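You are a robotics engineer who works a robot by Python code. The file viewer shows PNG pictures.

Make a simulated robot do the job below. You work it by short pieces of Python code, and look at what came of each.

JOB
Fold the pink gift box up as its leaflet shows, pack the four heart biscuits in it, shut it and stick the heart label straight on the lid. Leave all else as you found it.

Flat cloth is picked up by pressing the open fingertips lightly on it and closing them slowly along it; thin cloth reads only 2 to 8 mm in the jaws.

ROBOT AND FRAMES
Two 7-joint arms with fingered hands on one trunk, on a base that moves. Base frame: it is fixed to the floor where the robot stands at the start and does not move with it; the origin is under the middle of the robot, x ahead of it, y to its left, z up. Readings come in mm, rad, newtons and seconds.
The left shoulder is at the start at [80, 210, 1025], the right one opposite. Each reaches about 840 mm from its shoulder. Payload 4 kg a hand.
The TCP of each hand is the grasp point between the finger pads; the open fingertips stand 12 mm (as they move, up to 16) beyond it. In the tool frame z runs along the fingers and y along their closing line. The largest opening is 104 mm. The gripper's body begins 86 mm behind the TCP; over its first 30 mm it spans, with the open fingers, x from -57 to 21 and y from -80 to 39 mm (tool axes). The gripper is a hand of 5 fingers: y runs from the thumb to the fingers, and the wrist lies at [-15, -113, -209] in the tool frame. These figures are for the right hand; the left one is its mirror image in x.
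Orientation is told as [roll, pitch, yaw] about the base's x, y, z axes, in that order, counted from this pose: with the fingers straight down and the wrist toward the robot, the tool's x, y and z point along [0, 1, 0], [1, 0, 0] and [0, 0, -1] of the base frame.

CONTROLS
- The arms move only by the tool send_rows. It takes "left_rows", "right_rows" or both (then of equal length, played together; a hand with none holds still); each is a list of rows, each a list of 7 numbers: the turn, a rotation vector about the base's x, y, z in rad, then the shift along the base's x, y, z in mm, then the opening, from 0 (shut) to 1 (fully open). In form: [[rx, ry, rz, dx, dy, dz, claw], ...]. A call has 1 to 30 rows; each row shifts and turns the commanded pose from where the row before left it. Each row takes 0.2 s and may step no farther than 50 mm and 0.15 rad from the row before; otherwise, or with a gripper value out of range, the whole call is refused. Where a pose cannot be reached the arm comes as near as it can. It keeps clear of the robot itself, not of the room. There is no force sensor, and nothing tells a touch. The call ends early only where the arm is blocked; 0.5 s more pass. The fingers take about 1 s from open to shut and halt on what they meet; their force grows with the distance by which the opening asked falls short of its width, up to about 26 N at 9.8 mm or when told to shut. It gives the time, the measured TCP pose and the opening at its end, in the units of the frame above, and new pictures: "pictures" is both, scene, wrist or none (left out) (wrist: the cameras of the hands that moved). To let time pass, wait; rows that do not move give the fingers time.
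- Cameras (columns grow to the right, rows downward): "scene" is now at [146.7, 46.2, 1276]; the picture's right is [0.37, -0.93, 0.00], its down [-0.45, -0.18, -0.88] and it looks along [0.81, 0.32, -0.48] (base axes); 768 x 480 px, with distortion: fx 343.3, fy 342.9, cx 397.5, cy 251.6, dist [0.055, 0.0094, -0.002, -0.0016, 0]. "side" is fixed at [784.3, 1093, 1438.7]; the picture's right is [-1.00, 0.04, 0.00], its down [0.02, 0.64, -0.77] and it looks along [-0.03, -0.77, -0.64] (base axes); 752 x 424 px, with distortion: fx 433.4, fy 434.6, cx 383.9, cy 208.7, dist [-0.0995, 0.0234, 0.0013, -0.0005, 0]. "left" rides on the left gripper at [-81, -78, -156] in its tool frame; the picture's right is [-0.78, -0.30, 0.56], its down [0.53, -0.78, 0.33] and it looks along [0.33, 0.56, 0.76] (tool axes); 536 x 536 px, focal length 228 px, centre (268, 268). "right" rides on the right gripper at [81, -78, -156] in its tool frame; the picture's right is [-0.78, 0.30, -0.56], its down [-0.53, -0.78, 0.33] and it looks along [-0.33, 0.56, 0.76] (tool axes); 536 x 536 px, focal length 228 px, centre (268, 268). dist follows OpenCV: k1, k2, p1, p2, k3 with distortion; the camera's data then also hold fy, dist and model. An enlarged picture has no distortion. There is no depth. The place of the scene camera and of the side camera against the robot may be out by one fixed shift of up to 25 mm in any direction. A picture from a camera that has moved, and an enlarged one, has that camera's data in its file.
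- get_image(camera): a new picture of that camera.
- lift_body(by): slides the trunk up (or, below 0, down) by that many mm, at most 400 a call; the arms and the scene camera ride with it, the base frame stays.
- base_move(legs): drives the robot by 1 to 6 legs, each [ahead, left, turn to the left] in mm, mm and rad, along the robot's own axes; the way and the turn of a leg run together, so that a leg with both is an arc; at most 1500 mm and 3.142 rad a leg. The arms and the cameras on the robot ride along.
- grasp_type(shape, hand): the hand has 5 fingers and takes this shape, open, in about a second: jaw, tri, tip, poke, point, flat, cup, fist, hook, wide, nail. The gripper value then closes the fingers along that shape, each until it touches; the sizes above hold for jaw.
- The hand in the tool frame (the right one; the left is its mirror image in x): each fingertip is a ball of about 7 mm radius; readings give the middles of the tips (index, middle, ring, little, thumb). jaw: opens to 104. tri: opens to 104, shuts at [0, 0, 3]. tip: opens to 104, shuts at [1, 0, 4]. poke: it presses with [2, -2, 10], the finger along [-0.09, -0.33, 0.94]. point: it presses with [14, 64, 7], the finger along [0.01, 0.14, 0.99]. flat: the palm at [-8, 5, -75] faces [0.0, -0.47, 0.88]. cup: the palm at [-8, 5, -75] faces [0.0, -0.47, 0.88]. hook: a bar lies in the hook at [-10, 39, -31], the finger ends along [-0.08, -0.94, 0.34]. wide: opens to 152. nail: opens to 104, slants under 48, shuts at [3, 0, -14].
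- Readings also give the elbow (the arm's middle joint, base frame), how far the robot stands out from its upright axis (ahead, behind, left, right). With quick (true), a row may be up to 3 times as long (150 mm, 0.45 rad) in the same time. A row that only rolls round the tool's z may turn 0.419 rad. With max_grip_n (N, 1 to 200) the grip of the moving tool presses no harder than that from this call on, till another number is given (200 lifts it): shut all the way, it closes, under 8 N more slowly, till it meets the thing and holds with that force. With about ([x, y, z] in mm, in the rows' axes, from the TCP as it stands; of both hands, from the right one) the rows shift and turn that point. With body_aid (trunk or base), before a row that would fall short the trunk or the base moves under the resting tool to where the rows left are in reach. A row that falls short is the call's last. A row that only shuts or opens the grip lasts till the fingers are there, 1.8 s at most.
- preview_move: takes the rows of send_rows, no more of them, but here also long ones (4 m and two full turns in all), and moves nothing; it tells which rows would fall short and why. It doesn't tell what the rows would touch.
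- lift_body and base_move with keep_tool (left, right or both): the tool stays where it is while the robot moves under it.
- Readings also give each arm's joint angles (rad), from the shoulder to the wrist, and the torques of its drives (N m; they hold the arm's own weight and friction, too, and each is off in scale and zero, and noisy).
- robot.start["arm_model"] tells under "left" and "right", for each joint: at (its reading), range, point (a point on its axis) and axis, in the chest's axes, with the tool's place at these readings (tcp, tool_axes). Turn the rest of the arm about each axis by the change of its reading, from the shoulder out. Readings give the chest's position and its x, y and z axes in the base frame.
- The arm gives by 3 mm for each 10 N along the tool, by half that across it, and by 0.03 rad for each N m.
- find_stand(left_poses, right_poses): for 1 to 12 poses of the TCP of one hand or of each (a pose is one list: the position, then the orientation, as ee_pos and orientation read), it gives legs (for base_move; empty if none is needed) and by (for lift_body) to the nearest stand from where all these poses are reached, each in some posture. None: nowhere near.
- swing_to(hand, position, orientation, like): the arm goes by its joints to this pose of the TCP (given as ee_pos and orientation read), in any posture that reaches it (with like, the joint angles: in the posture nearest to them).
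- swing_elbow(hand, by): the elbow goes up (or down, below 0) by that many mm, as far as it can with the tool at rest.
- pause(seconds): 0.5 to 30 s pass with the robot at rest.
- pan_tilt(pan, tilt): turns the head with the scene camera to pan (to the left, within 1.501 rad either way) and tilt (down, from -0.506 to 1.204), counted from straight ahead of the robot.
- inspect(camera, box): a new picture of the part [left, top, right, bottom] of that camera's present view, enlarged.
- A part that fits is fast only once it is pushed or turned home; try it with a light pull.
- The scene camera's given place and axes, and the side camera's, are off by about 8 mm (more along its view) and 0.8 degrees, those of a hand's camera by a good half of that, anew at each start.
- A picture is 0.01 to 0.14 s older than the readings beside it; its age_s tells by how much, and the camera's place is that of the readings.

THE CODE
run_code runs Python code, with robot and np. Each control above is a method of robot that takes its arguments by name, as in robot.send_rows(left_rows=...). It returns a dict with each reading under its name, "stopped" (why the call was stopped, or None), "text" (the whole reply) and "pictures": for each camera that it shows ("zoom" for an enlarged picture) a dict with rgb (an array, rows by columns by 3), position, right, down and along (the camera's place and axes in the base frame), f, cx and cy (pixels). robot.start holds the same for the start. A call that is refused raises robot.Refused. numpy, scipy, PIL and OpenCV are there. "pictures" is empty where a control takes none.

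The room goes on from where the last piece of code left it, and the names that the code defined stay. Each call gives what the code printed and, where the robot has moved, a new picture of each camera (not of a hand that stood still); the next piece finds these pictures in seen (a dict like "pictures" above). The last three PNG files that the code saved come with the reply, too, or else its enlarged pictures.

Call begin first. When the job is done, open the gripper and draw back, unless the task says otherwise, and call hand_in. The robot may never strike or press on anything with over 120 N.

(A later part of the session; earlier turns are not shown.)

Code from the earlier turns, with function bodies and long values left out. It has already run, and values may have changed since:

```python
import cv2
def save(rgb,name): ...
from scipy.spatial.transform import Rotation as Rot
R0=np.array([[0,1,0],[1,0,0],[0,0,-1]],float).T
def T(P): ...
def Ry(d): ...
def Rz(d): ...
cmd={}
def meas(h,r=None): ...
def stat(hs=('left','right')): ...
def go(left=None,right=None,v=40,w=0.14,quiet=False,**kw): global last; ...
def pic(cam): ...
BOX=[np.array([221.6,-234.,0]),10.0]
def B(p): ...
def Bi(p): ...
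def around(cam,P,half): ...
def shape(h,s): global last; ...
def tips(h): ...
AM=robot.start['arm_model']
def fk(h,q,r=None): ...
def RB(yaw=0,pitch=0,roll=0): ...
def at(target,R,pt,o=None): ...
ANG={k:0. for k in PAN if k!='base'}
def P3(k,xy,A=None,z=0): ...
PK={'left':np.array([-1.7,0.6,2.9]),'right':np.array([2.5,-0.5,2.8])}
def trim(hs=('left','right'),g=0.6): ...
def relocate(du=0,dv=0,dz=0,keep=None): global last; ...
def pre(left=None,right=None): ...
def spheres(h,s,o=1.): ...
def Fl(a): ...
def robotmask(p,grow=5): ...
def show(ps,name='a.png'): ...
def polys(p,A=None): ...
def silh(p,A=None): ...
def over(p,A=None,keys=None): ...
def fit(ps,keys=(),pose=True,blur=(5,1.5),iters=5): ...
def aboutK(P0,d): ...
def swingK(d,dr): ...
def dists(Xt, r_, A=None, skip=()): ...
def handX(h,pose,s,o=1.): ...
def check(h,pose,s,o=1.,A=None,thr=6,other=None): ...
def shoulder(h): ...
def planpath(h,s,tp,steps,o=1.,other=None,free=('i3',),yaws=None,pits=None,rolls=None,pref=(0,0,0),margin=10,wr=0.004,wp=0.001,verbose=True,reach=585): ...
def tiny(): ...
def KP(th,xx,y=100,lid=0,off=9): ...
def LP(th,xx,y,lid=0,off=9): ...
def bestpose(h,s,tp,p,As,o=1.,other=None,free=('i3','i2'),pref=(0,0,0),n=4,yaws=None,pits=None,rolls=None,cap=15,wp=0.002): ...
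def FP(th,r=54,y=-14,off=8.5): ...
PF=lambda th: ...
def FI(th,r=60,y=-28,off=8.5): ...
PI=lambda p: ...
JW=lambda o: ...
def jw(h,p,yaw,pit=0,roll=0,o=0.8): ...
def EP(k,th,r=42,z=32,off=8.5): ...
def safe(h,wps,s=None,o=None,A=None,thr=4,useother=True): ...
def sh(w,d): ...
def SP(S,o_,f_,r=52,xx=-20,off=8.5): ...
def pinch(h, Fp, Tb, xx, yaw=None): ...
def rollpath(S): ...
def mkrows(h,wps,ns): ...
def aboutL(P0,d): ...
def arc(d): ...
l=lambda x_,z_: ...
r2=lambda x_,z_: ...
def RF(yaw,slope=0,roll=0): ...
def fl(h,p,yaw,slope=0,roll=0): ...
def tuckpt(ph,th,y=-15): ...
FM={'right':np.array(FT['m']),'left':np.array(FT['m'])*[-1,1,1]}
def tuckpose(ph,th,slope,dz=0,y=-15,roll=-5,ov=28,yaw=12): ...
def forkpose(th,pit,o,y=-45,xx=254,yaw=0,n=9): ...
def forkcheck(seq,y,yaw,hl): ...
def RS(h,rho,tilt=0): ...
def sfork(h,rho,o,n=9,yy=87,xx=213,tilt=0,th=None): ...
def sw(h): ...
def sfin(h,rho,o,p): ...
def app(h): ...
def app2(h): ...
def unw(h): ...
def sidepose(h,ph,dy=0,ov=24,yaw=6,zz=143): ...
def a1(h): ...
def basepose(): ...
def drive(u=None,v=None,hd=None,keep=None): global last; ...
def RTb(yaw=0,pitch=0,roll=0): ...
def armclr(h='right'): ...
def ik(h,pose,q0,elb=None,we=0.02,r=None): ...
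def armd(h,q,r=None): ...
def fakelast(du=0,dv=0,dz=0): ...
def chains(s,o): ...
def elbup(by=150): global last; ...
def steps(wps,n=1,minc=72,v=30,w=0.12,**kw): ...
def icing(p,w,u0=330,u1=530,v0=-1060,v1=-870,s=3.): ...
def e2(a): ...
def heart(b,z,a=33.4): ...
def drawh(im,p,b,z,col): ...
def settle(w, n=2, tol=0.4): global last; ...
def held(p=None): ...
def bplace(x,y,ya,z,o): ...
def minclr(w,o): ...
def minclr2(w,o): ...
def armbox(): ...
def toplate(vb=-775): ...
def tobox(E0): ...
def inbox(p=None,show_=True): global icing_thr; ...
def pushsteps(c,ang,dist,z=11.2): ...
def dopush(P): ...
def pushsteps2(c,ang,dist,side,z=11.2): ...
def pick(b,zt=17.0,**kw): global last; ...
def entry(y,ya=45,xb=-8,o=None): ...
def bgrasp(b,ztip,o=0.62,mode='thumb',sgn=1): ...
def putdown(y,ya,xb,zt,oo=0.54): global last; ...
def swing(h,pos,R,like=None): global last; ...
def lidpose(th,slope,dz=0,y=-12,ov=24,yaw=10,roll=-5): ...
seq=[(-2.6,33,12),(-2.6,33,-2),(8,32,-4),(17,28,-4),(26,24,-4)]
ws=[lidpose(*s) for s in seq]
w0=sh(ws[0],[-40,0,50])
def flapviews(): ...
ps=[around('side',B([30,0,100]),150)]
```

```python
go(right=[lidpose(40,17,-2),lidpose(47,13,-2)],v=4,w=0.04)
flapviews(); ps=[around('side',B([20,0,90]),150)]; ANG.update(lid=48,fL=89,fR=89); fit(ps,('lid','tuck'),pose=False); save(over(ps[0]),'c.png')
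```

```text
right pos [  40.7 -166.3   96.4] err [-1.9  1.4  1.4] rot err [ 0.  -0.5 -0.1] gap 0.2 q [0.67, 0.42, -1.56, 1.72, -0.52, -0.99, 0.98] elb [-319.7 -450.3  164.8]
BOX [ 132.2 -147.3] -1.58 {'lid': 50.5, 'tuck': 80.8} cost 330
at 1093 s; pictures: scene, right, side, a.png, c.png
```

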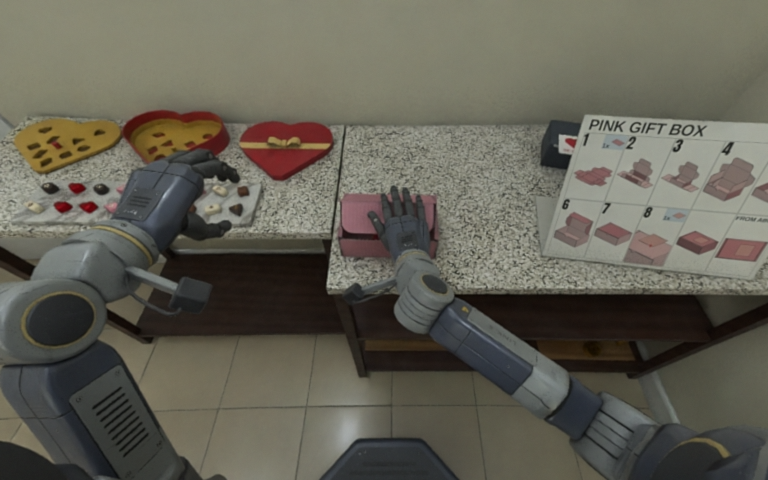

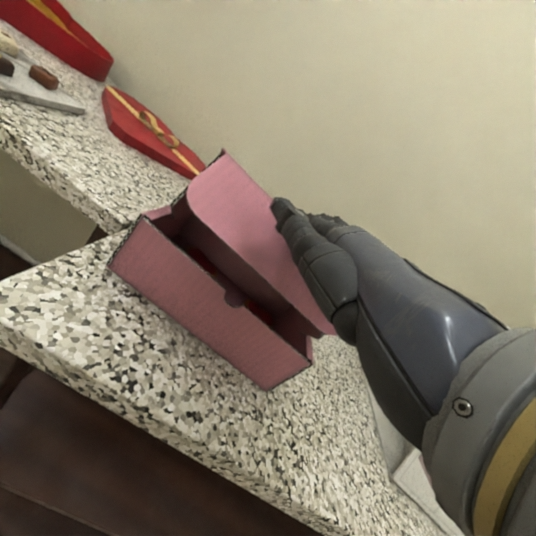

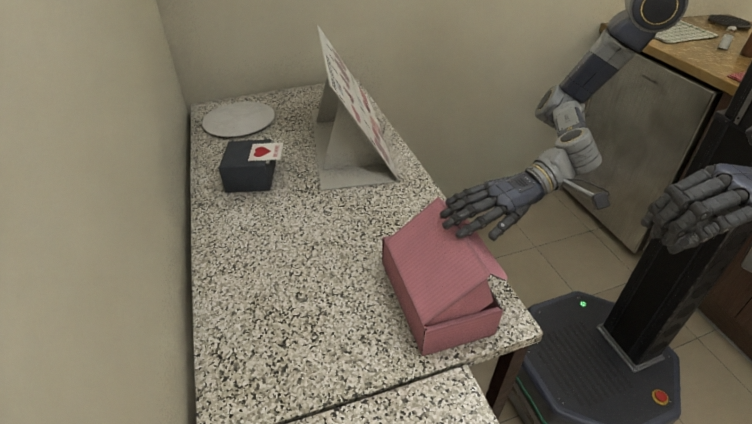

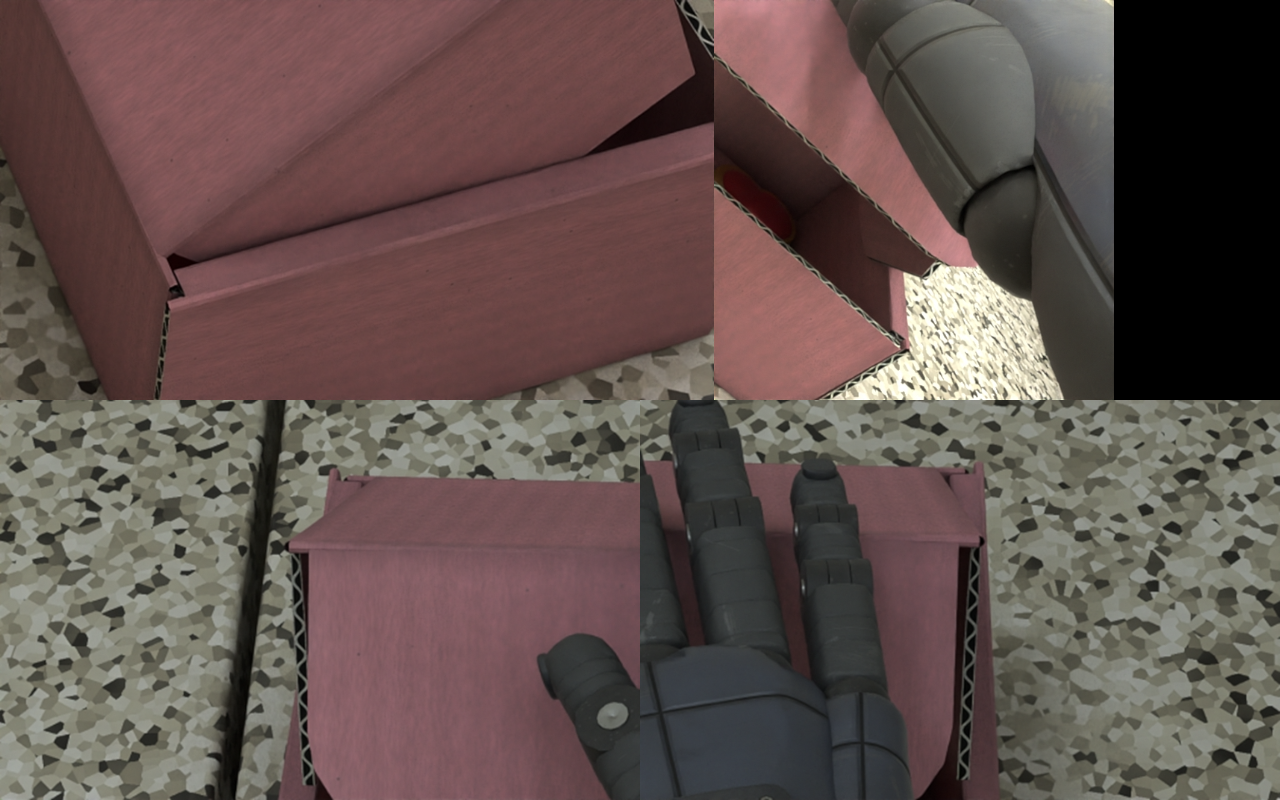

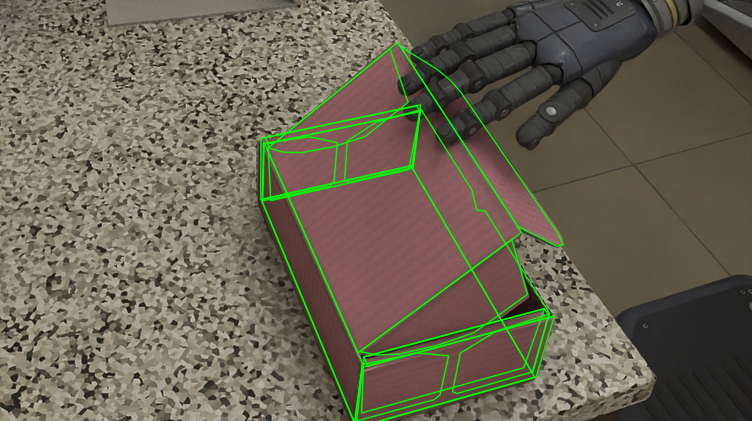

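```python
go(right=[lidpose(56,11,-2)],v=4,w=0.04); last=robot.pause(seconds=5)
ps=[around('side',B([20,0,90]),150)]; ANG.update(lid=58); fit(ps,('lid','tuck'),pose=False)
go(right=[lidpose(52,11,25),sh(lidpose(52,11,70),[-30,-90,0])],v=20)
def robotmask2(p): return robotmask(p)
ps=[around('side',B([10,0,70]),150),around('scene',B([0,0,70]),120),pic('right')]; ANG.update(lid=54); fit(ps,('lid','tuck')); show(ps)
```

```text
right pos [  31.2 -168.2   76.8] err [-1.3 -1.3  0. ] rot err [-0.1 -0.1 -0.3] gap 0.2 q [0.78, 0.36, -1.68, 1.7, -0.65, -0.93, 1.05] elb [-338.9 -450.2  157.7]
BOX [ 132.2 -147.3] -1.58 {'lid': 55.9, 'tuck': 79.7} cost 117
right pos [   3.7 -258.9  156.6] err [-1.7 -2.7  0.5] rot err [-0.2 -0.1 -0.3] gap 0.0 q [1.26, 0.59, -1.95, 2.09, -0.34, -0.99, 0.87] elb [-366.7 -526.9  191.5]
BOX [ 133.8 -145.8] -0.9 {'lid': 43.7, 'tuck': 78.7} cost 2509
at 1102 s; pictures: scene, right, side, a.png
```

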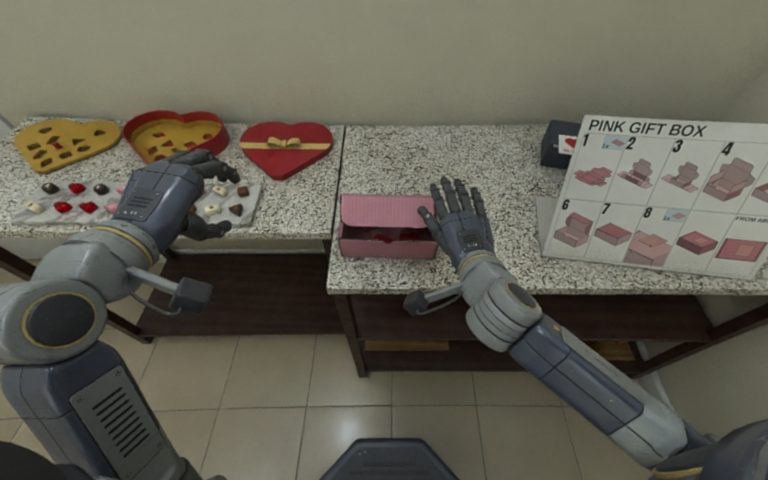

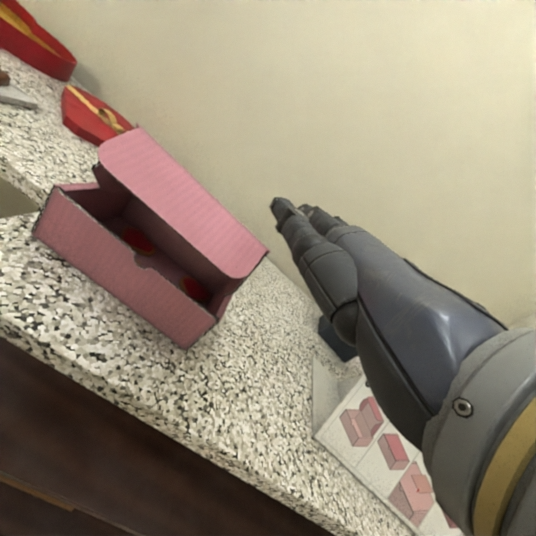

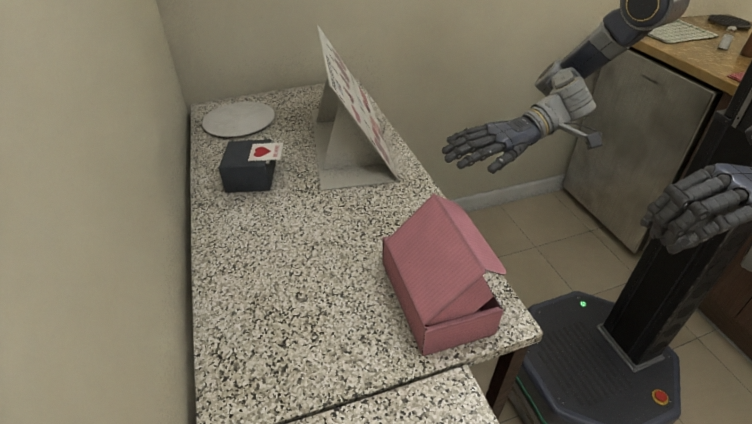

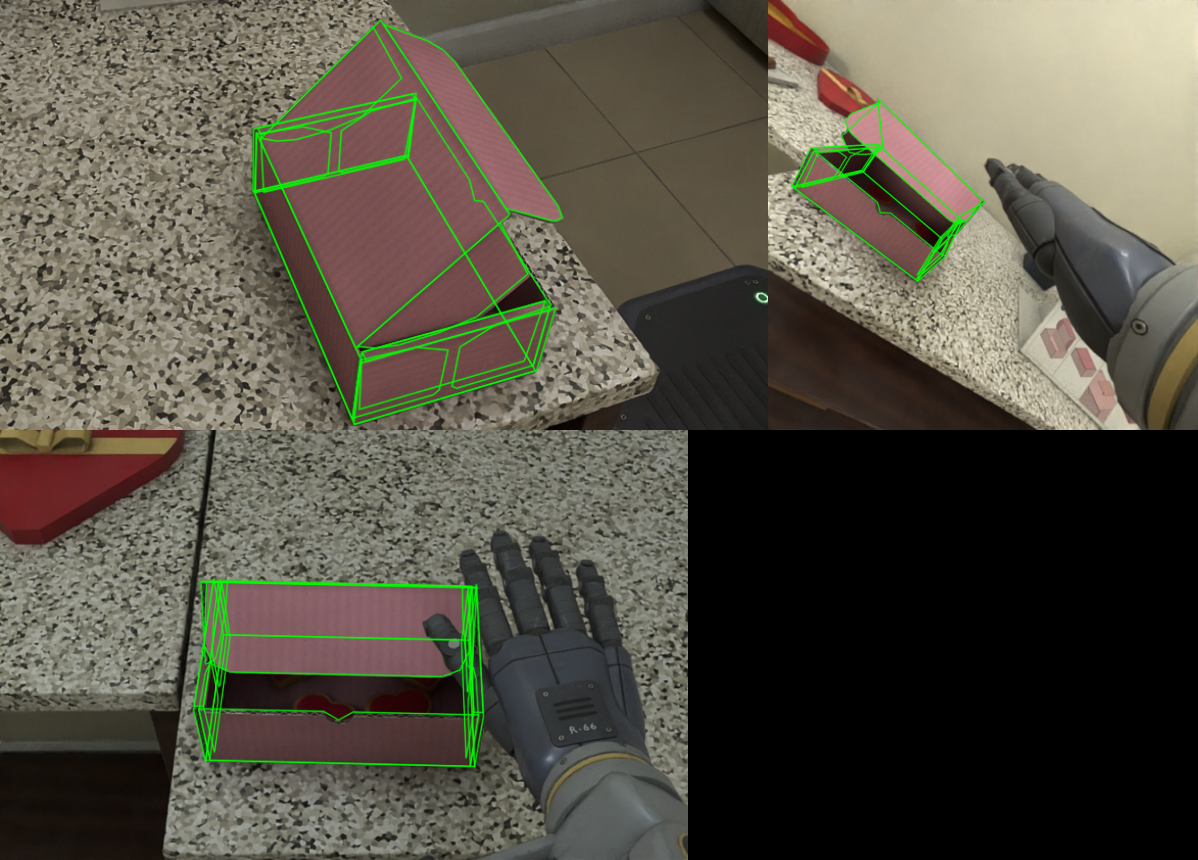

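```python
def ypose(th,r=88,y=8,zf=50,xf=76.5,n=9,yaw=0):
    Tb=P3('lid',(135.5+r,y),{'lid':th},-n); Fp=np.array([xf,y,zf]); d=Fp-Tb; L=np.linalg.norm(d)
    pit=np.degrees(np.arctan2(-d[2],d[0])); return at(B((Fp+Tb)/2),RB(yaw,pit),[0,0,3],float(np.clip((L-15)/104,0,1))),pit,L
for th in (44,56,65,80,90):
    w_,pit,L=ypose(th,r=80,zf=55); print(th,round(pit),round(L),round(w_[2],2),check('left',w_,'jaw',w_[2],A={'lid':th,'tuck':100},thr=6))
for du,dz in ((130,40),(150,100),(160,0)):
    r=fakelast(du,-40,dz)
    for th in (44,65,90):
        w_,pit,L=ypose(th,r=80,zf=55); q,e=ik('left',w_,np.array([0.4,1.5,-1.8,1.,1.8,-1.2,-0.5]),r=r); P,_,_=fk('left',q,r); print(du,dz,th,round(e,1),np.round(q,1),np.round(P[3]),np.round(P[5]),round(np.linalg.norm(P[5]-P[1])))
```

```text
44 52 99 0.8 m3-K:1 i3-K:1 r3-K:4 t3-lid:1
56 43 98 0.8 m3-K:1 i3-K:1 r3-K:4 t3-lid:1
65 35 97 0.79 m3-K:1 i3-K:1 r3-K:3 t3-lid:1
80 23 95 0.77 m3-K:1 i3-K:1 r3-K:3 t3-lid:1
90 14 93 0.75 m3-K:1 i3-K:2 r3-K:2 t3-lid:1
130 40 44 0.0 [-0.2  1.3 -1.8  0.1  1.8 -1.5  0.3] [ 10. -26. 401.] [ 280. -125.  313.] 599
130 40 65 0.0 [ 0.1  1.4 -2.   0.9  1.7 -1.1  0.8] [ 15.  80. 441.] [ 201. -124.  322.] 523
130 40 90 0.0 [ 0.4  1.2 -1.8  1.3  0.9 -1.1  1.2] [-19. 138. 380.] [ 108. -122.  300.] 447
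150 100 44 0.8 [-0.2  1.2 -1.8  0.1  1.8 -1.4  0.3] [ 20. -26. 431.] [ 279. -125.  314.] 599
150 100 65 0.0 [ 0.1  1.3 -2.   0.9  1.6 -1.1  0.8] [ 29.  77. 466.] [ 201. -124.  322.] 526
150 100 90 0.0 [ 0.4  1.  -1.8  1.3  0.7 -1.1  1.2] [-19. 134. 393.] [ 108. -122.  300.] 458
160 0 44 0.0 [ 0.   1.4 -1.9  0.6  1.9 -1.5  0.5] [ 50.  47. 403.] [ 280. -125.  313.] 561
160 0 65 0.0 [ 0.2  1.5 -2.   1.1  1.7 -1.2  0.9] [ 41. 106. 433.] [ 201. -124.  322.] 485
160 0 90 0.0 [ 0.4  1.3 -1.8  1.5  0.9 -1.2  1.3] [  8. 156. 356.] [ 108. -122.  300.] 407
at 1102 s; pictures: none, as the robot has not moved
```

```python
go(right=[(np.array([-90,-360,250.]),RTb(30,-35),None)],quiet=True); shape('right','poke')
stat(); 
wl=[(np.array([-60,40,320.]),RTb(-20,-15),0.9)]; pre(left=wl); go(left=wl,quiet=True)
drive(-328,-170); print(armclr()); 
def ypose(th,r=82,y=6,zf=55,xf=76.5,n=9,yaw=0):
    Tb=P3('lid',(135.5+r,y),{'lid':th},-n); Fp=np.array([xf,y,zf]); d=Fp-Tb; L=np.linalg.norm(d)
    pit=np.degrees(np.arctan2(-d[2],d[0])); return at(B((Fp+Tb)/2),RB(yaw,pit),[0,0,3],float(np.clip((L-15)/104,0,1)))
y0=ypose(44,zf=72,xf=90,n=22); yh=(y0[0]+[10,0,90],y0[1],y0[2])
wl=[(np.array([140,-80,280.]),RTb(-10,15),0.85),yh]
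safe('left',wl+[y0]); pre(left=wl+[y0,ypose(44),ypose(56),ypose(65),ypose(90)]); print(y0[2]); stat()
```

```text
left pos [-39.9  72.8 301.2] err [ 0.5  0.8 -2.2] rot err [-0.   0.2  0. ] gap 51.4 q [0.9, 0.08, -0.51, 2.43, 0.61, -1.24, -0.32] elb [-408.3   73.2  136.5]
right pos [ -88.2 -360.9  248.9] err [ 1.8 -0.9 -1.1] rot err [ 0.  -0.1 -0. ] gap 0.0 q [1.86, 1.57, -2.04, 2.34, -1.02, -0.02, 2.26] elb [-505.9 -644.2  446.6]
['every row is in reach']
base [-327.1 -169.8    0.4] z 438 t 1110.2
leaflet 187 wall 495 elbow [-342. -662.  445.] wrist [-106. -499.  356.]
safe left []
['every row is in reach']
0.7907749245112661
left pos [102.   21.7 317.4] err [0. 0. 0.] rot err [0. 0. 0.] gap 94.6 q [0.74, 0.78, -0.52, 2.3, 0.81, -1.88, 0.18] elb [-106.2  185.2  212.9]
right pos [  72.  -378.8  248.7] err [0. 0. 0.] rot err [0. 0. 0.] gap 0.0 q [1.86, 1.57, -2.03, 2.34, -1.02, -0.02, 2.26] elb [-344.1 -657.5  443.5]
at 1110 s; pictures: scene, right, left, side
```

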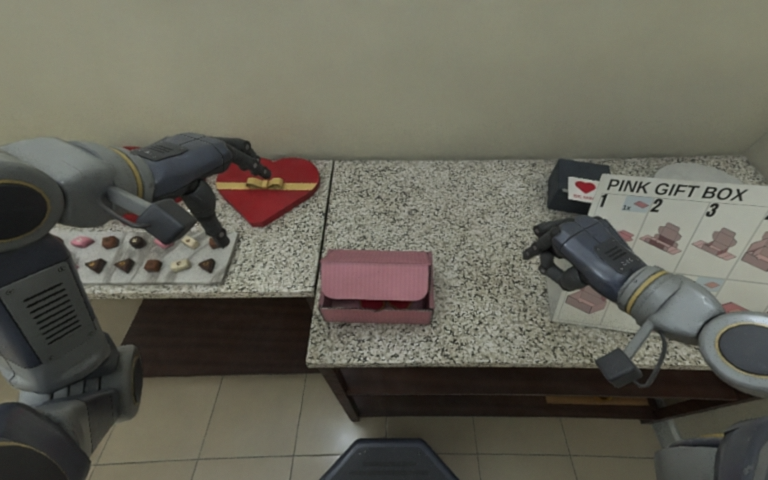

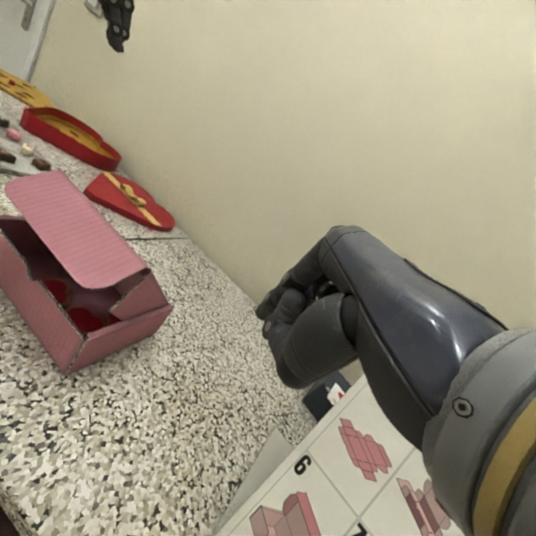

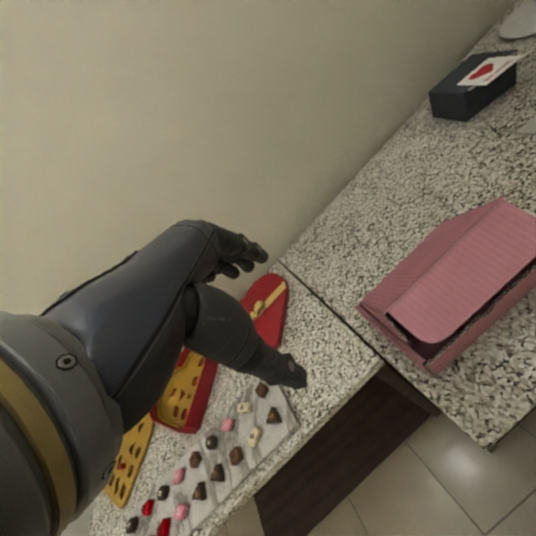

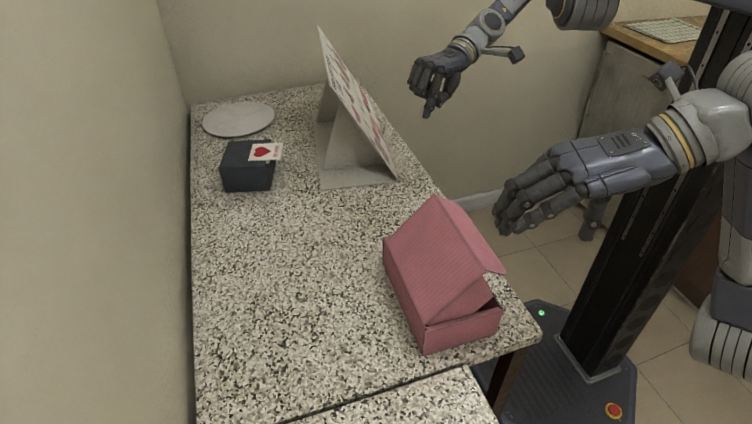

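```python
last=robot.swing_elbow(hand='left',by=260); print(last['left_joint angles'],T(last['left_elbow']))
pre(left=wl+[y0,ypose(44),ypose(56),ypose(65),ypose(90)])
go(left=wl); trim(['left'])
ps=[around('side',B([10,0,70]),150),around('scene',B([0,0,70]),120),pic('right')]; fit(ps,('lid','tuck'))
y0=ypose(44,zf=72,xf=90,n=22); go(left=[y0],v=20); trim(['left']); print(np.array([Bi(t) for t in tips('left')]))
ps=[around('side',B([10,0,90]),130)]; save(over(ps[0]),'a.png')
```

```text
[1.4, 1.684, -1.335, 2.292, 1.26, -0.923, 0.724] [-216.3  338.8  466.7]
['every row is in reach']
left pos [ 202.9 -138.9  198.4] err [-0.4  1.8 -1.5] rot err [-0.   0.1  0.1] gap 84.6 q [0.03, 1.55, -1.58, 0.69, 1.68, -1.7, 0.65] elb [ 53.9  75.1 430.6]
BOX [ 133.6 -146.6] -0.96 {'lid': 43.6, 'tuck': 79.0} cost 1796
left pos [ 193.9 -141.5  112.6] err [0.8 0.2 2.7] rot err [-0.   0.2  0.1] gap 84.6 q [0.03, 1.4, -1.64, 0.69, 1.62, -1.55, 0.64] elb [ 48.3  73.4 388.7]
[[ 88.9  -0.1  75.5]
 [ 90.3  17.   75.1]
 [ 93.1  33.   76.3]
 [101.4  48.   88. ]
 [ 24.5   7.  146.8]]
at 1117 s; pictures: scene, left, side, a.png
```

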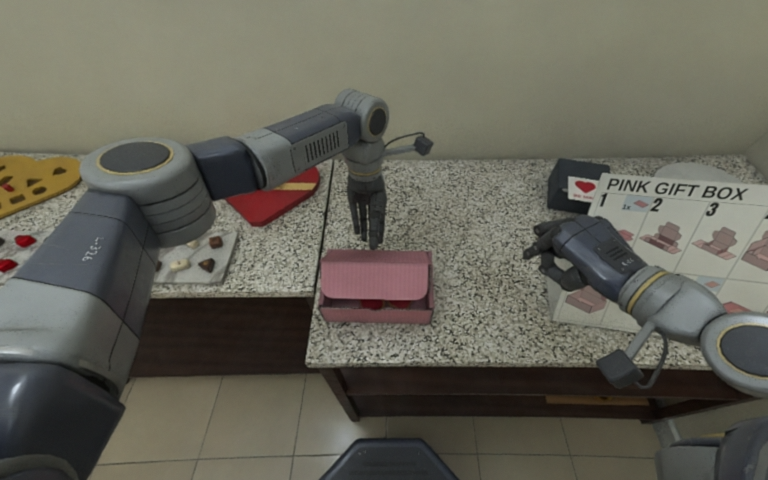

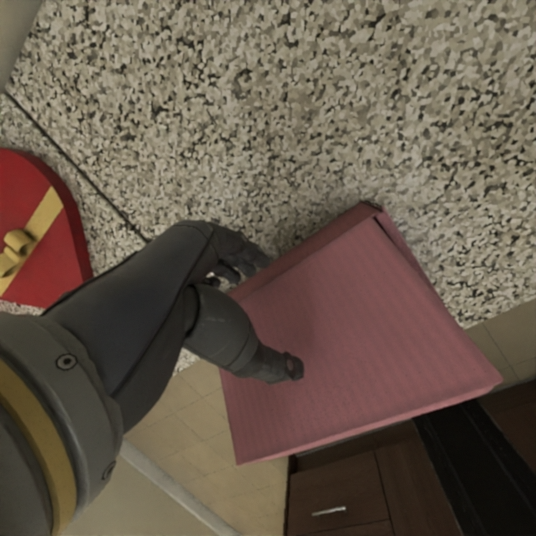

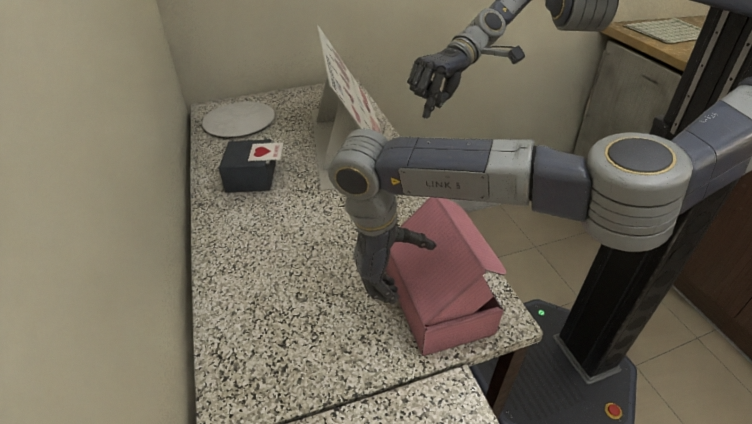

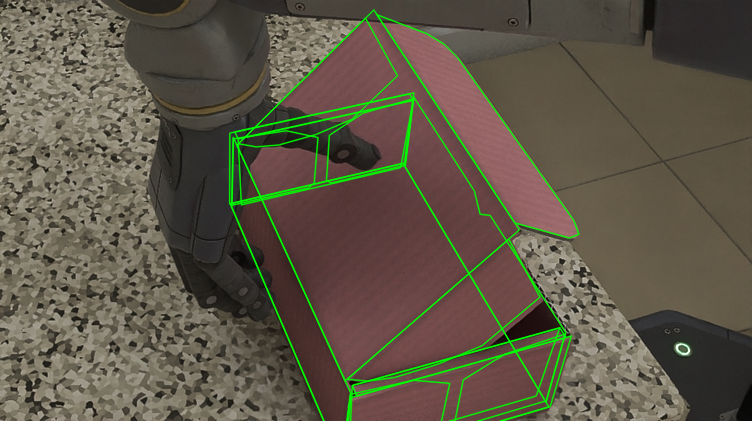

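```python
def ypose(th,r=82,y=4,xf=76.3,n=9,L=97.0):
    Tb=P3('lid',(135.5+r,y),{'lid':th},-n); dx=xf-Tb[0]; Fp=np.array([xf,y,Tb[2]-np.sqrt(L*L-dx*dx)]); d=Fp-Tb
    return at(B((Fp+Tb)/2),RB(0,np.degrees(np.arctan2(-d[2],d[0]))),[0,0,3],None)
go(left=[ypose(44,xf=78),ypose(50),ypose(56)],v=5,w=0.04); print(np.array([Bi(t) for t in tips('left')]))
ps=[around('side',B([10,0,70]),150),around('scene',B([0,0,70]),120),pic('right')]; ANG.update(lid=55); fit(ps,('lid','tuck')); show(ps)
def TP(th,ph,lev=44,y=4,n=9): return P3('tuck',(265.5+lev,y),{'lid':th,'tuck':ph},-n)
th=ANG['lid']
S=[({'lid':th,'tuck':79},TP(th,79,n=45)),({'lid':th,'tuck':79},TP(th,79,n=14))]+[({'lid':th,'tuck':ph},TP(th,ph)) for ph in (82,95,108)]+[({'lid':65,'tuck':106},TP(65,106,42))]
P=planpath('right','poke',PK['right'],S,other=(meas('left'),'jaw',0.79),yaws=np.arange(20,80,10),pits=np.arange(-70,1,10),rolls=np.arange(-40,41,10),pref=(45,-45,0),margin=8,wr=0.05,reach=585)
pre(right=P)
```

```text
left pos [ 174.8 -143.5   94. ] err [-0.4 -0.1  0.8] rot err [0.3 0.3 0.2] gap 82.7 q [0.13, 1.4, -1.7, 0.96, 1.55, -1.41, 0.82] elb [ 46.3 102.7 387.2]
[[ 74.   -2.2  60.5]
 [ 75.5  14.9  60.3]
 [ 78.   30.9  62. ]
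 [ 84.9  45.9  74.6]
 [  1.7   3.5 124.4]]
BOX [ 131.2 -146. ] -0.05 {'lid': 54.3, 'tuck': 78.3} cost 561
{'lid': 54, 'tuck': 79} [-103.    4.  147.] [ 70. -70. -40.] 
{'lid': 54, 'tuck': 79} [-81.   4. 124.] [ 60. -70. -30.] i3-tuck:6
{'lid': 54, 'tuck': 82} [-77.   4. 119.] [ 60. -70. -30.] i3-tuck:1
{'lid': 54, 'tuck': 95} [-70.   4. 111.] [ 60. -70. -30.] i3-tuck:1
{'lid': 54, 'tuck': 108} [-62.   4. 105.] [ 60. -70. -30.] i3-tuck:1
{'lid': 65, 'tuck': 106} [-67.   4.  83.] [ 60. -70. -30.] i3-F:6 i3-tuck:1
['right hand would fall short: row 1, 2, 3, 4, 5, 6 (row 1: joint 1, 3 at its end (1 is at the shoulder); short by 152.0 mm and 0.436 rad; another posture of the arm reaches the last pose; with body_aid the robot looks for a place from which the rows are in reac']
at 1119 s; pictures: scene, left, side, a.png
```

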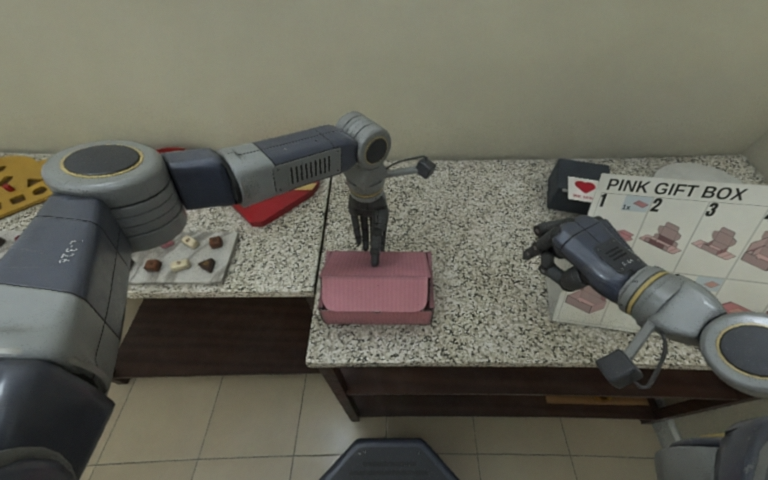

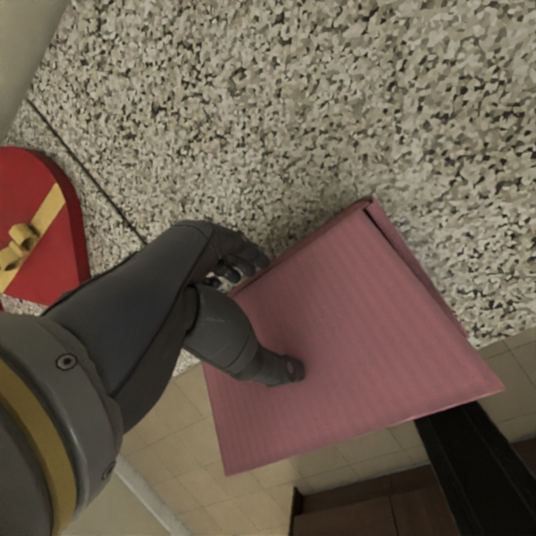

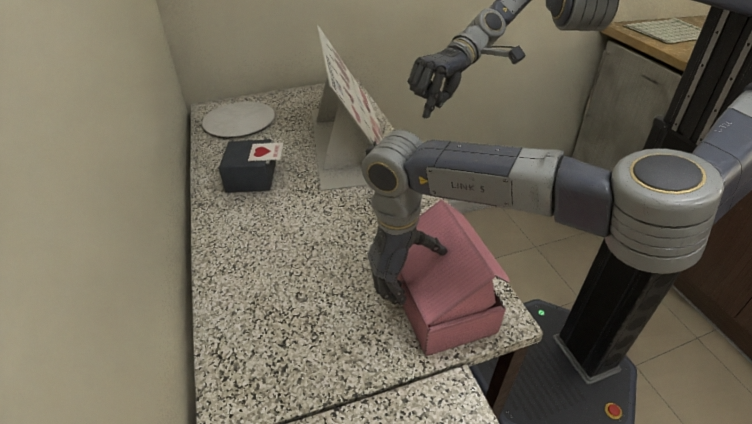

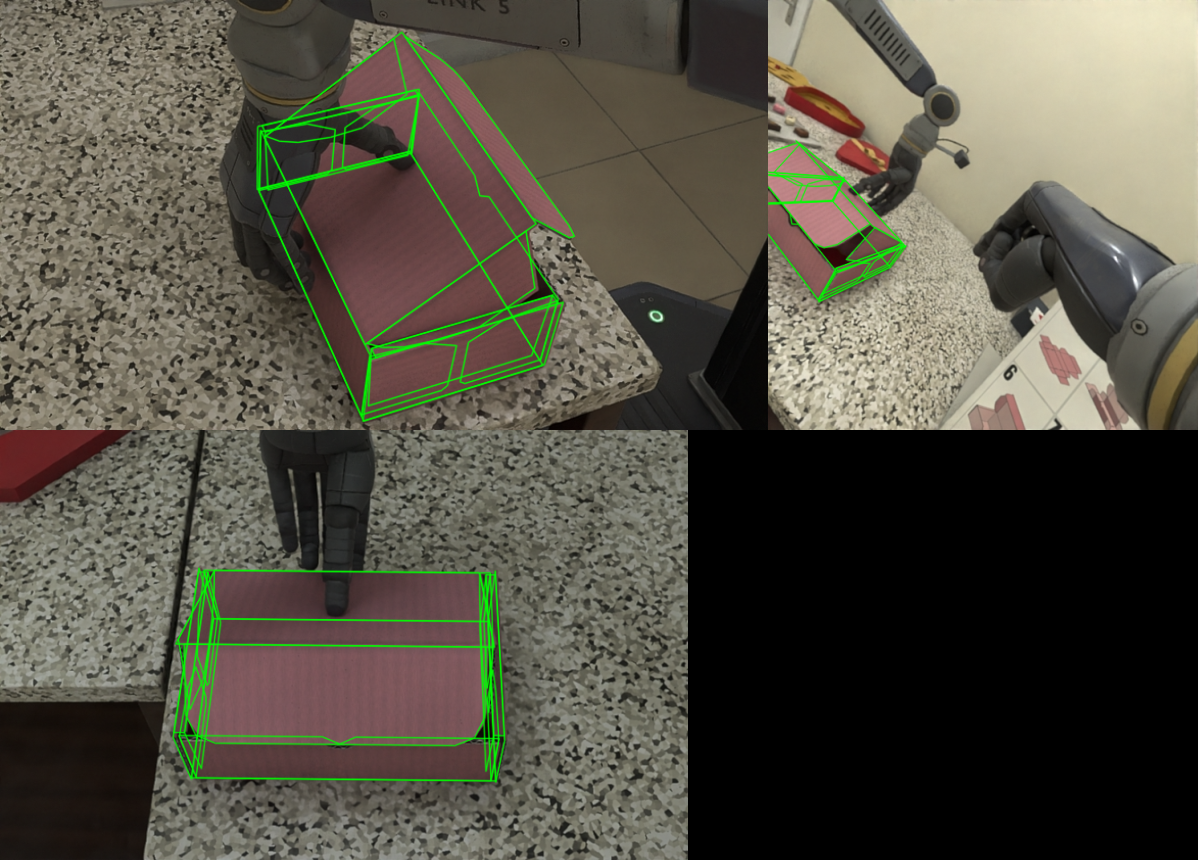

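```python
cands=[]
X,r_,nm=spheres('right','poke',1.); keep=np.array([n!='i3' for n in nm]); X2,r2,_=handX('left',meas('left'),'jaw',0.79)
qs=[np.array(last['right_joint angles']),np.array([0.6,0.8,-1.4,2.0,0.0,-0.9,1.0]),np.array([1.0,1.5,-1.8,2.0,0.6,-0.5,1.0])]
for ya in range(30,121,15):
    for pit in range(-50,11,15):
        for tx in (0,-15,-30,-45):
            R=Rz(BOX[1])@Ry(tx)@Rz(ya)@Ry(pit)@R0; d=99
            for A,p in S[1:]:
                Xt=(X-PK['right'])@R.T+B(p); D=dists(Xt[keep],r_[keep],A); d=min(d,min(v.min() for v in D.values()),(np.linalg.norm(Xt[::2,None]-X2[None,::2],axis=2)-r_[::2,None]-r2[None,::2]).min()-10)
            if d>7: cands.append((ya,pit,tx,round(d),R))
print(len(cands))
lo,hi=np.array(AM['right']['range']).T; res=[]
for ya,pit,tx,d,R in cands:
    pose=at(B(S[3][1]),R,PK['right']); L=np.linalg.norm(pose[0]+R@[-15,-113,-209]-shoulder('right'))
    if L<310: continue
    q,e=ik('right',pose,qs[2]); m=np.minimum(q-lo,hi-q).min()
    if e<1: res.append((round(float(m),2),ya,pit,tx,d,round(L),np.round(q,1).tolist(),armd('right',q)[0]))
for r in sorted(res,reverse=True)[:14]: print(r)
```

```text
34
(0.38, 120, 10, -30, 9, 313, [0.1, 1.8, -2.2, 1.9, 1.1, -0.6, -0.1], 318)
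(0.37, 90, -35, -45, 10, 336, [1.0, 1.1, -2.2, 1.8, -0.1, 0.3, 0.1], 225)
(0.26, 120, -20, -45, 8, 310, [0.4, 1.7, -2.3, 1.9, 0.1, -0.0, 0.4], 283)
(0.26, 75, -35, -45, 11, 340, [1.3, 0.8, -2.3, 1.8, -0.1, 0.3, -0.1], 238)
(0.19, 30, -5, -45, 8, 313, [0.5, 0.8, -2.4, 1.9, -0.9, -1.5, 1.4], 230)
(0.18, 60, -50, -30, 8, 384, [1.4, 0.7, -2.4, 1.6, 0.2, 0.7, -0.2], 219)
(0.12, 60, -35, -30, 10, 327, [1.6, 0.6, -2.4, 1.9, -0.0, 0.2, -0.0], 268)
(0.04, 60, -35, -45, 12, 354, [1.7, 0.6, -2.5, 1.7, 0.1, 0.4, -0.4], 257)
(0.04, 30, -20, -45, 11, 352, [0.5, 0.8, -2.5, 1.8, -1.2, -1.6, 1.7], 222)
(0.02, 30, -50, -45, 9, 458, [0.5, 0.7, -2.5, 1.3, -1.8, -1.7, 2.0], 232)
at 1119 s; pictures: none, as the robot has not moved
```

```python
Rp=Rz(BOX[1])@Ry(-42)@Rz(92)@Ry(-32)@R0
def pp(p): return at(B(p),Rp,PK['right'])
for A,p in S: print(check('right',pp(p),'poke',A=A,thr=10,other=(meas('left'),'jaw',0.79)))
wa=[(np.array([70,-270,250.]),Rp),(np.array([20,-180,200.]),Rp),pp(S[0][1])]
safe('right',wa); pre(right=wa+[pp(p) for A,p in S[1:]])
```

```text
i3-tuck:6
i3-tuck:1
i3-tuck:1
i3-tuck:1
i3-F:6 i3-tuck:1 r2-tuck:9
safe right []
["right hand would fall short: row 1, 2 (row 1: the arm would meet the robot's body; short by 95.0 mm and 1.117 rad; another posture of the arm reaches the last pose; with body_aid the robot looks for a place from which the rows are in reach)"]
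at 1119 s; pictures: scene, side
```

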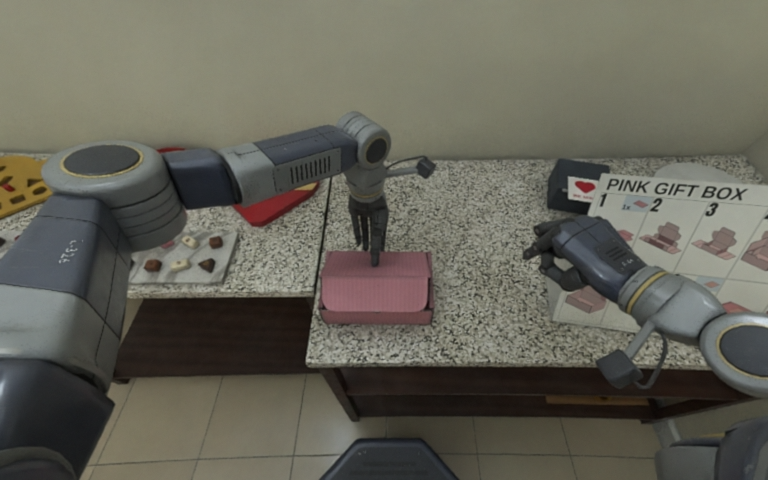

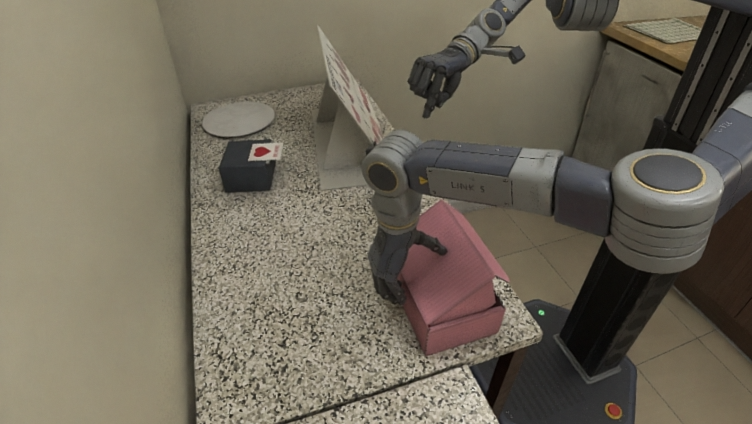

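```python
Rm=Rot.from_rotvec(Rot.from_matrix(Rp@cmd['right'][1].T).as_rotvec()*0.5).as_matrix()@cmd['right'][1]
for wa in ([(np.array([50,-340,150.]),cmd['right'][1]),(np.array([30,-280,130.]),Rm),(np.array([15,-210,130.]),Rp),pp(S[0][1]+[-5,0,-10])],
           [(np.array([80,-320,200.]),RTb(50,-20)),(np.array([30,-230,160.]),Rz(BOX[1])@Ry(-25)@Rz(80)@Ry(-20)@R0),pp(S[0][1]+[-5,0,-10])]):
    safe('right',wa); pre(right=wa+[pp(p) for A,p in S[1:]])
```

```text
safe right []
['every row is in reach']
safe right []
['every row is in reach']
at 1119 s; pictures: scene, side
```

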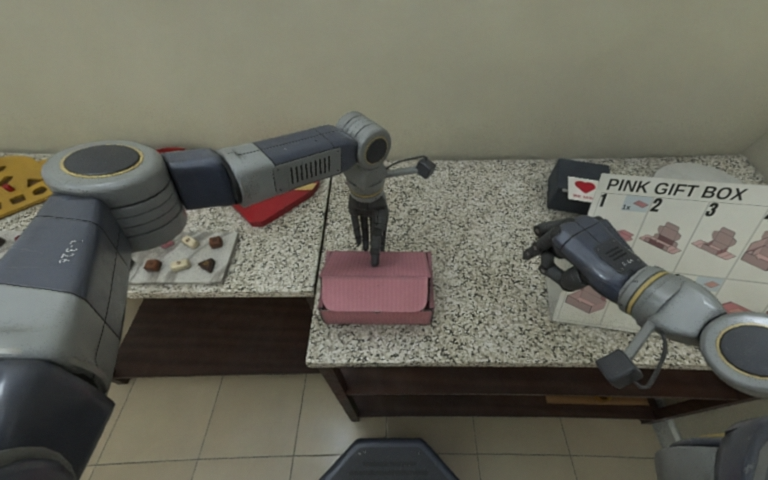

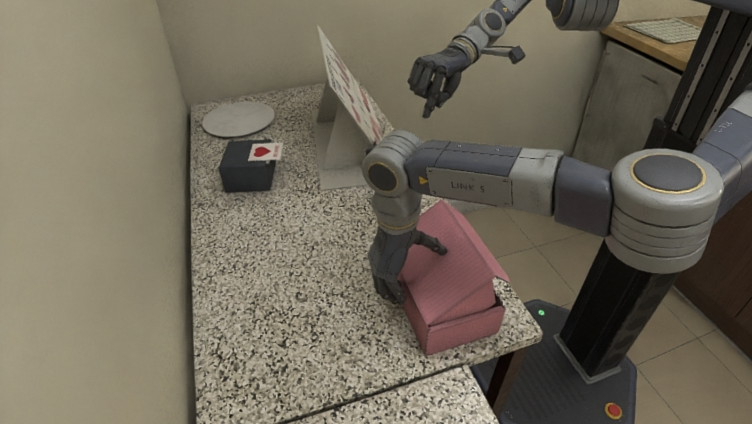

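```python
go(right=wa,v=30,w=0.12); print(armclr()); trim(['right'])
go(right=[pp(S[1][1])],v=10,quiet=True); trim(['right'])
go(right=[pp(TP(th,ph)) for ph in (82,95,107)],v=4); stat(['left']); print(Bi(tips('right')[0]),np.array([Bi(t) for t in tips('left')[[0,1,4]]]))
ps=[around('side',B([-10,20,80]),110),around('scene',B([0,0,70]),120),pic('right')]; ANG.update(lid=55,tuck=104); fit(ps[:2],('lid','tuck')); print(P3('tuck',(328,0)))
save(over(ps[0]),'a.png'); save(ps[1]['rgb'],'b.png'); save(around('side',B([-55,95,90]),45)['rgb'],'c.png')
```

```text
right pos [  23.4 -142.6  140.4] err [0.  0.3 0.1] rot err [ 0.3  0.1 -0.2] gap 0.0 q [1.24, 0.94, -2.17, 2.04, -1.35, 0.3, 1.26] elb [-177.5 -615.7  272.7]
leaflet 272 wall 539 elbow [-174. -618.  270.] wrist [ -42. -349.  242.]
right pos [  68.7 -142.9  107.5] err [-0.3  0.  -1.9] rot err [ 0.2  0.1 -0.1] gap 0.0 q [1.2, 0.8, -2.02, 1.82, -1.25, 0.48, 1.09] elb [-177.7 -587.2  234.2]
left pos [ 174.5 -143.5   93.5] err [-0.7 -0.2  0.3] rot err [ 0.2  0.3 -0.1] gap 82.5 q [0.13, 1.39, -1.7, 0.97, 1.54, -1.41, 0.83] elb [ 46.3 102.7 387.2]
[-62.8   6.9 103.7] [[ 76.5  -4.4  58.4]
 [ 77.9  12.9  59.8]
 [  4.    3.  123.4]]
BOX [ 133.7 -146. ] -0.91 {'lid': 56.8, 'tuck': 91.7} cost 283
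[-75.4   0.   86.3]
at 1126 s; pictures: scene, right, side, a.png, b.png, c.png
```

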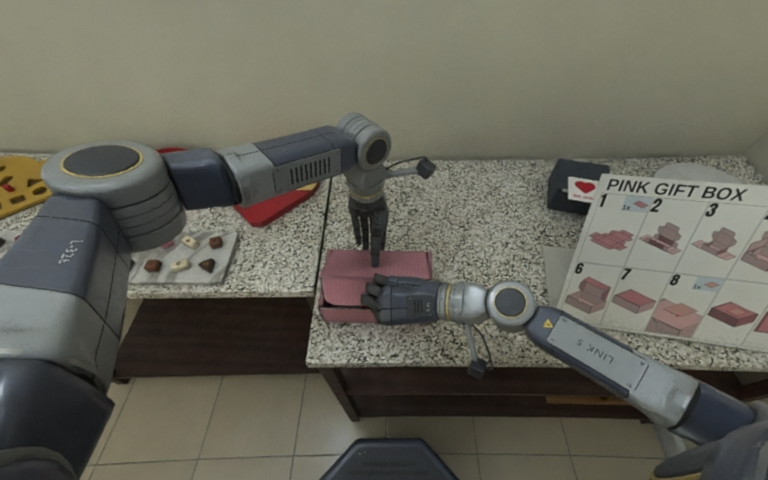

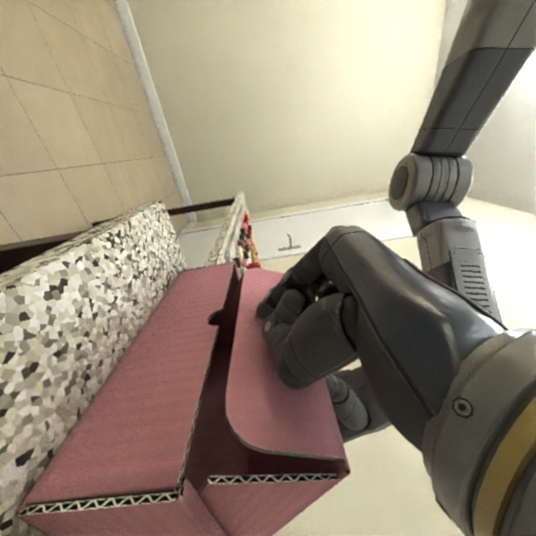

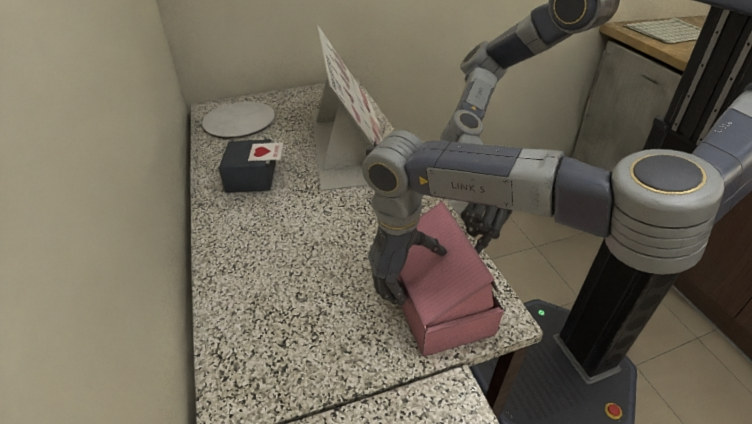

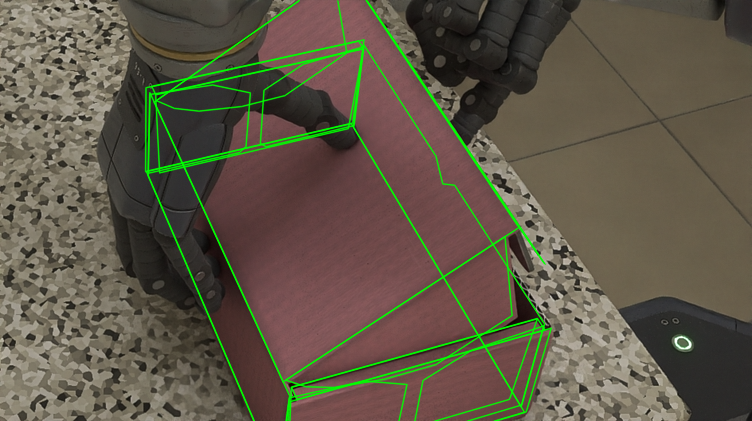

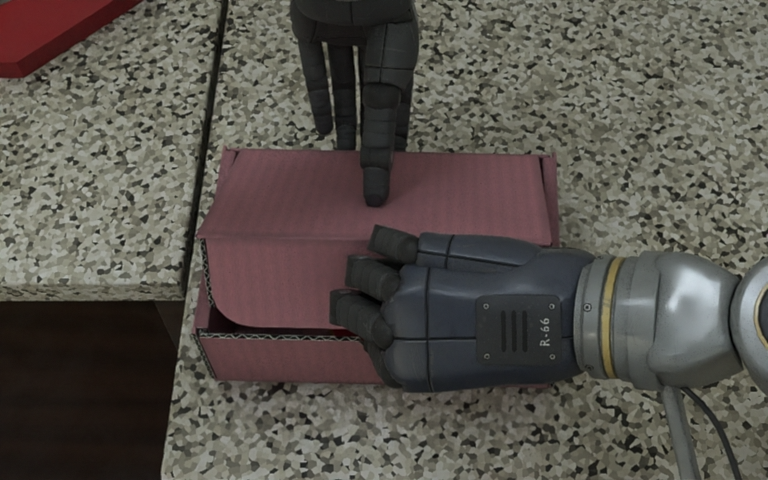

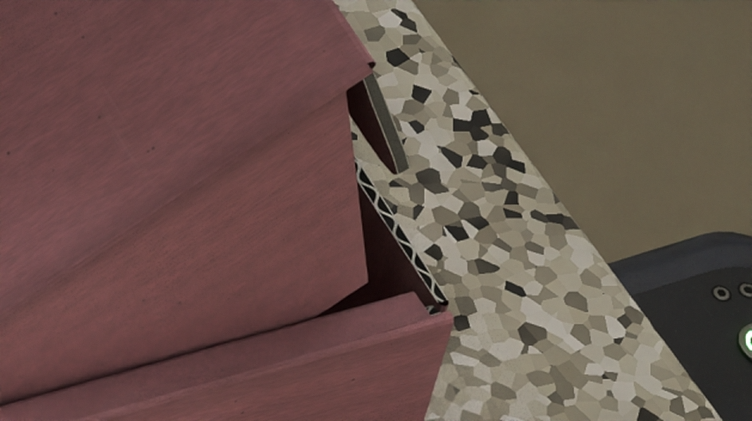

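```python
ANG.update(lid=56,tuck=103)
go(right=[sh(cmd['right'][:2],[5.5,0,-2.5])],v=3)
t=Bi(tips('right')[0]); C=P3('lid',(265.5,0)); d=t-C; a=np.degrees(np.arctan2(-d[0],d[2]))+np.degrees(np.arcsin(8.7/np.hypot(d[0],d[2]))); ANG['tuck']=float(a-ANG['lid']); print(t,ANG['tuck'],P3('tuck',(328,0)))
p=around('right',B([-60,-40,90]),60); save(cv2.resize(np.hstack([p['rgb'],over(p)]),None,fx=1.3,fy=1.3),'a.png')
p=around('side',B([-55,95,90]),45); save(over(p),'c.png')
```

```text
right pos [  73.3 -144.5  106.4] err [-1.2 -1.5 -0.5] rot err [ 0.3 -0.1 -0.2] gap 0.0 q [1.19, 0.79, -2.01, 1.8, -1.24, 0.49, 1.07] elb [-176.3 -586.8  231.9]
[-61.5   4.1 104.6] 108.60401401471563 [-58.2   0.   81. ]
at 1127 s; pictures: scene, right, side, a.png, c.png
```

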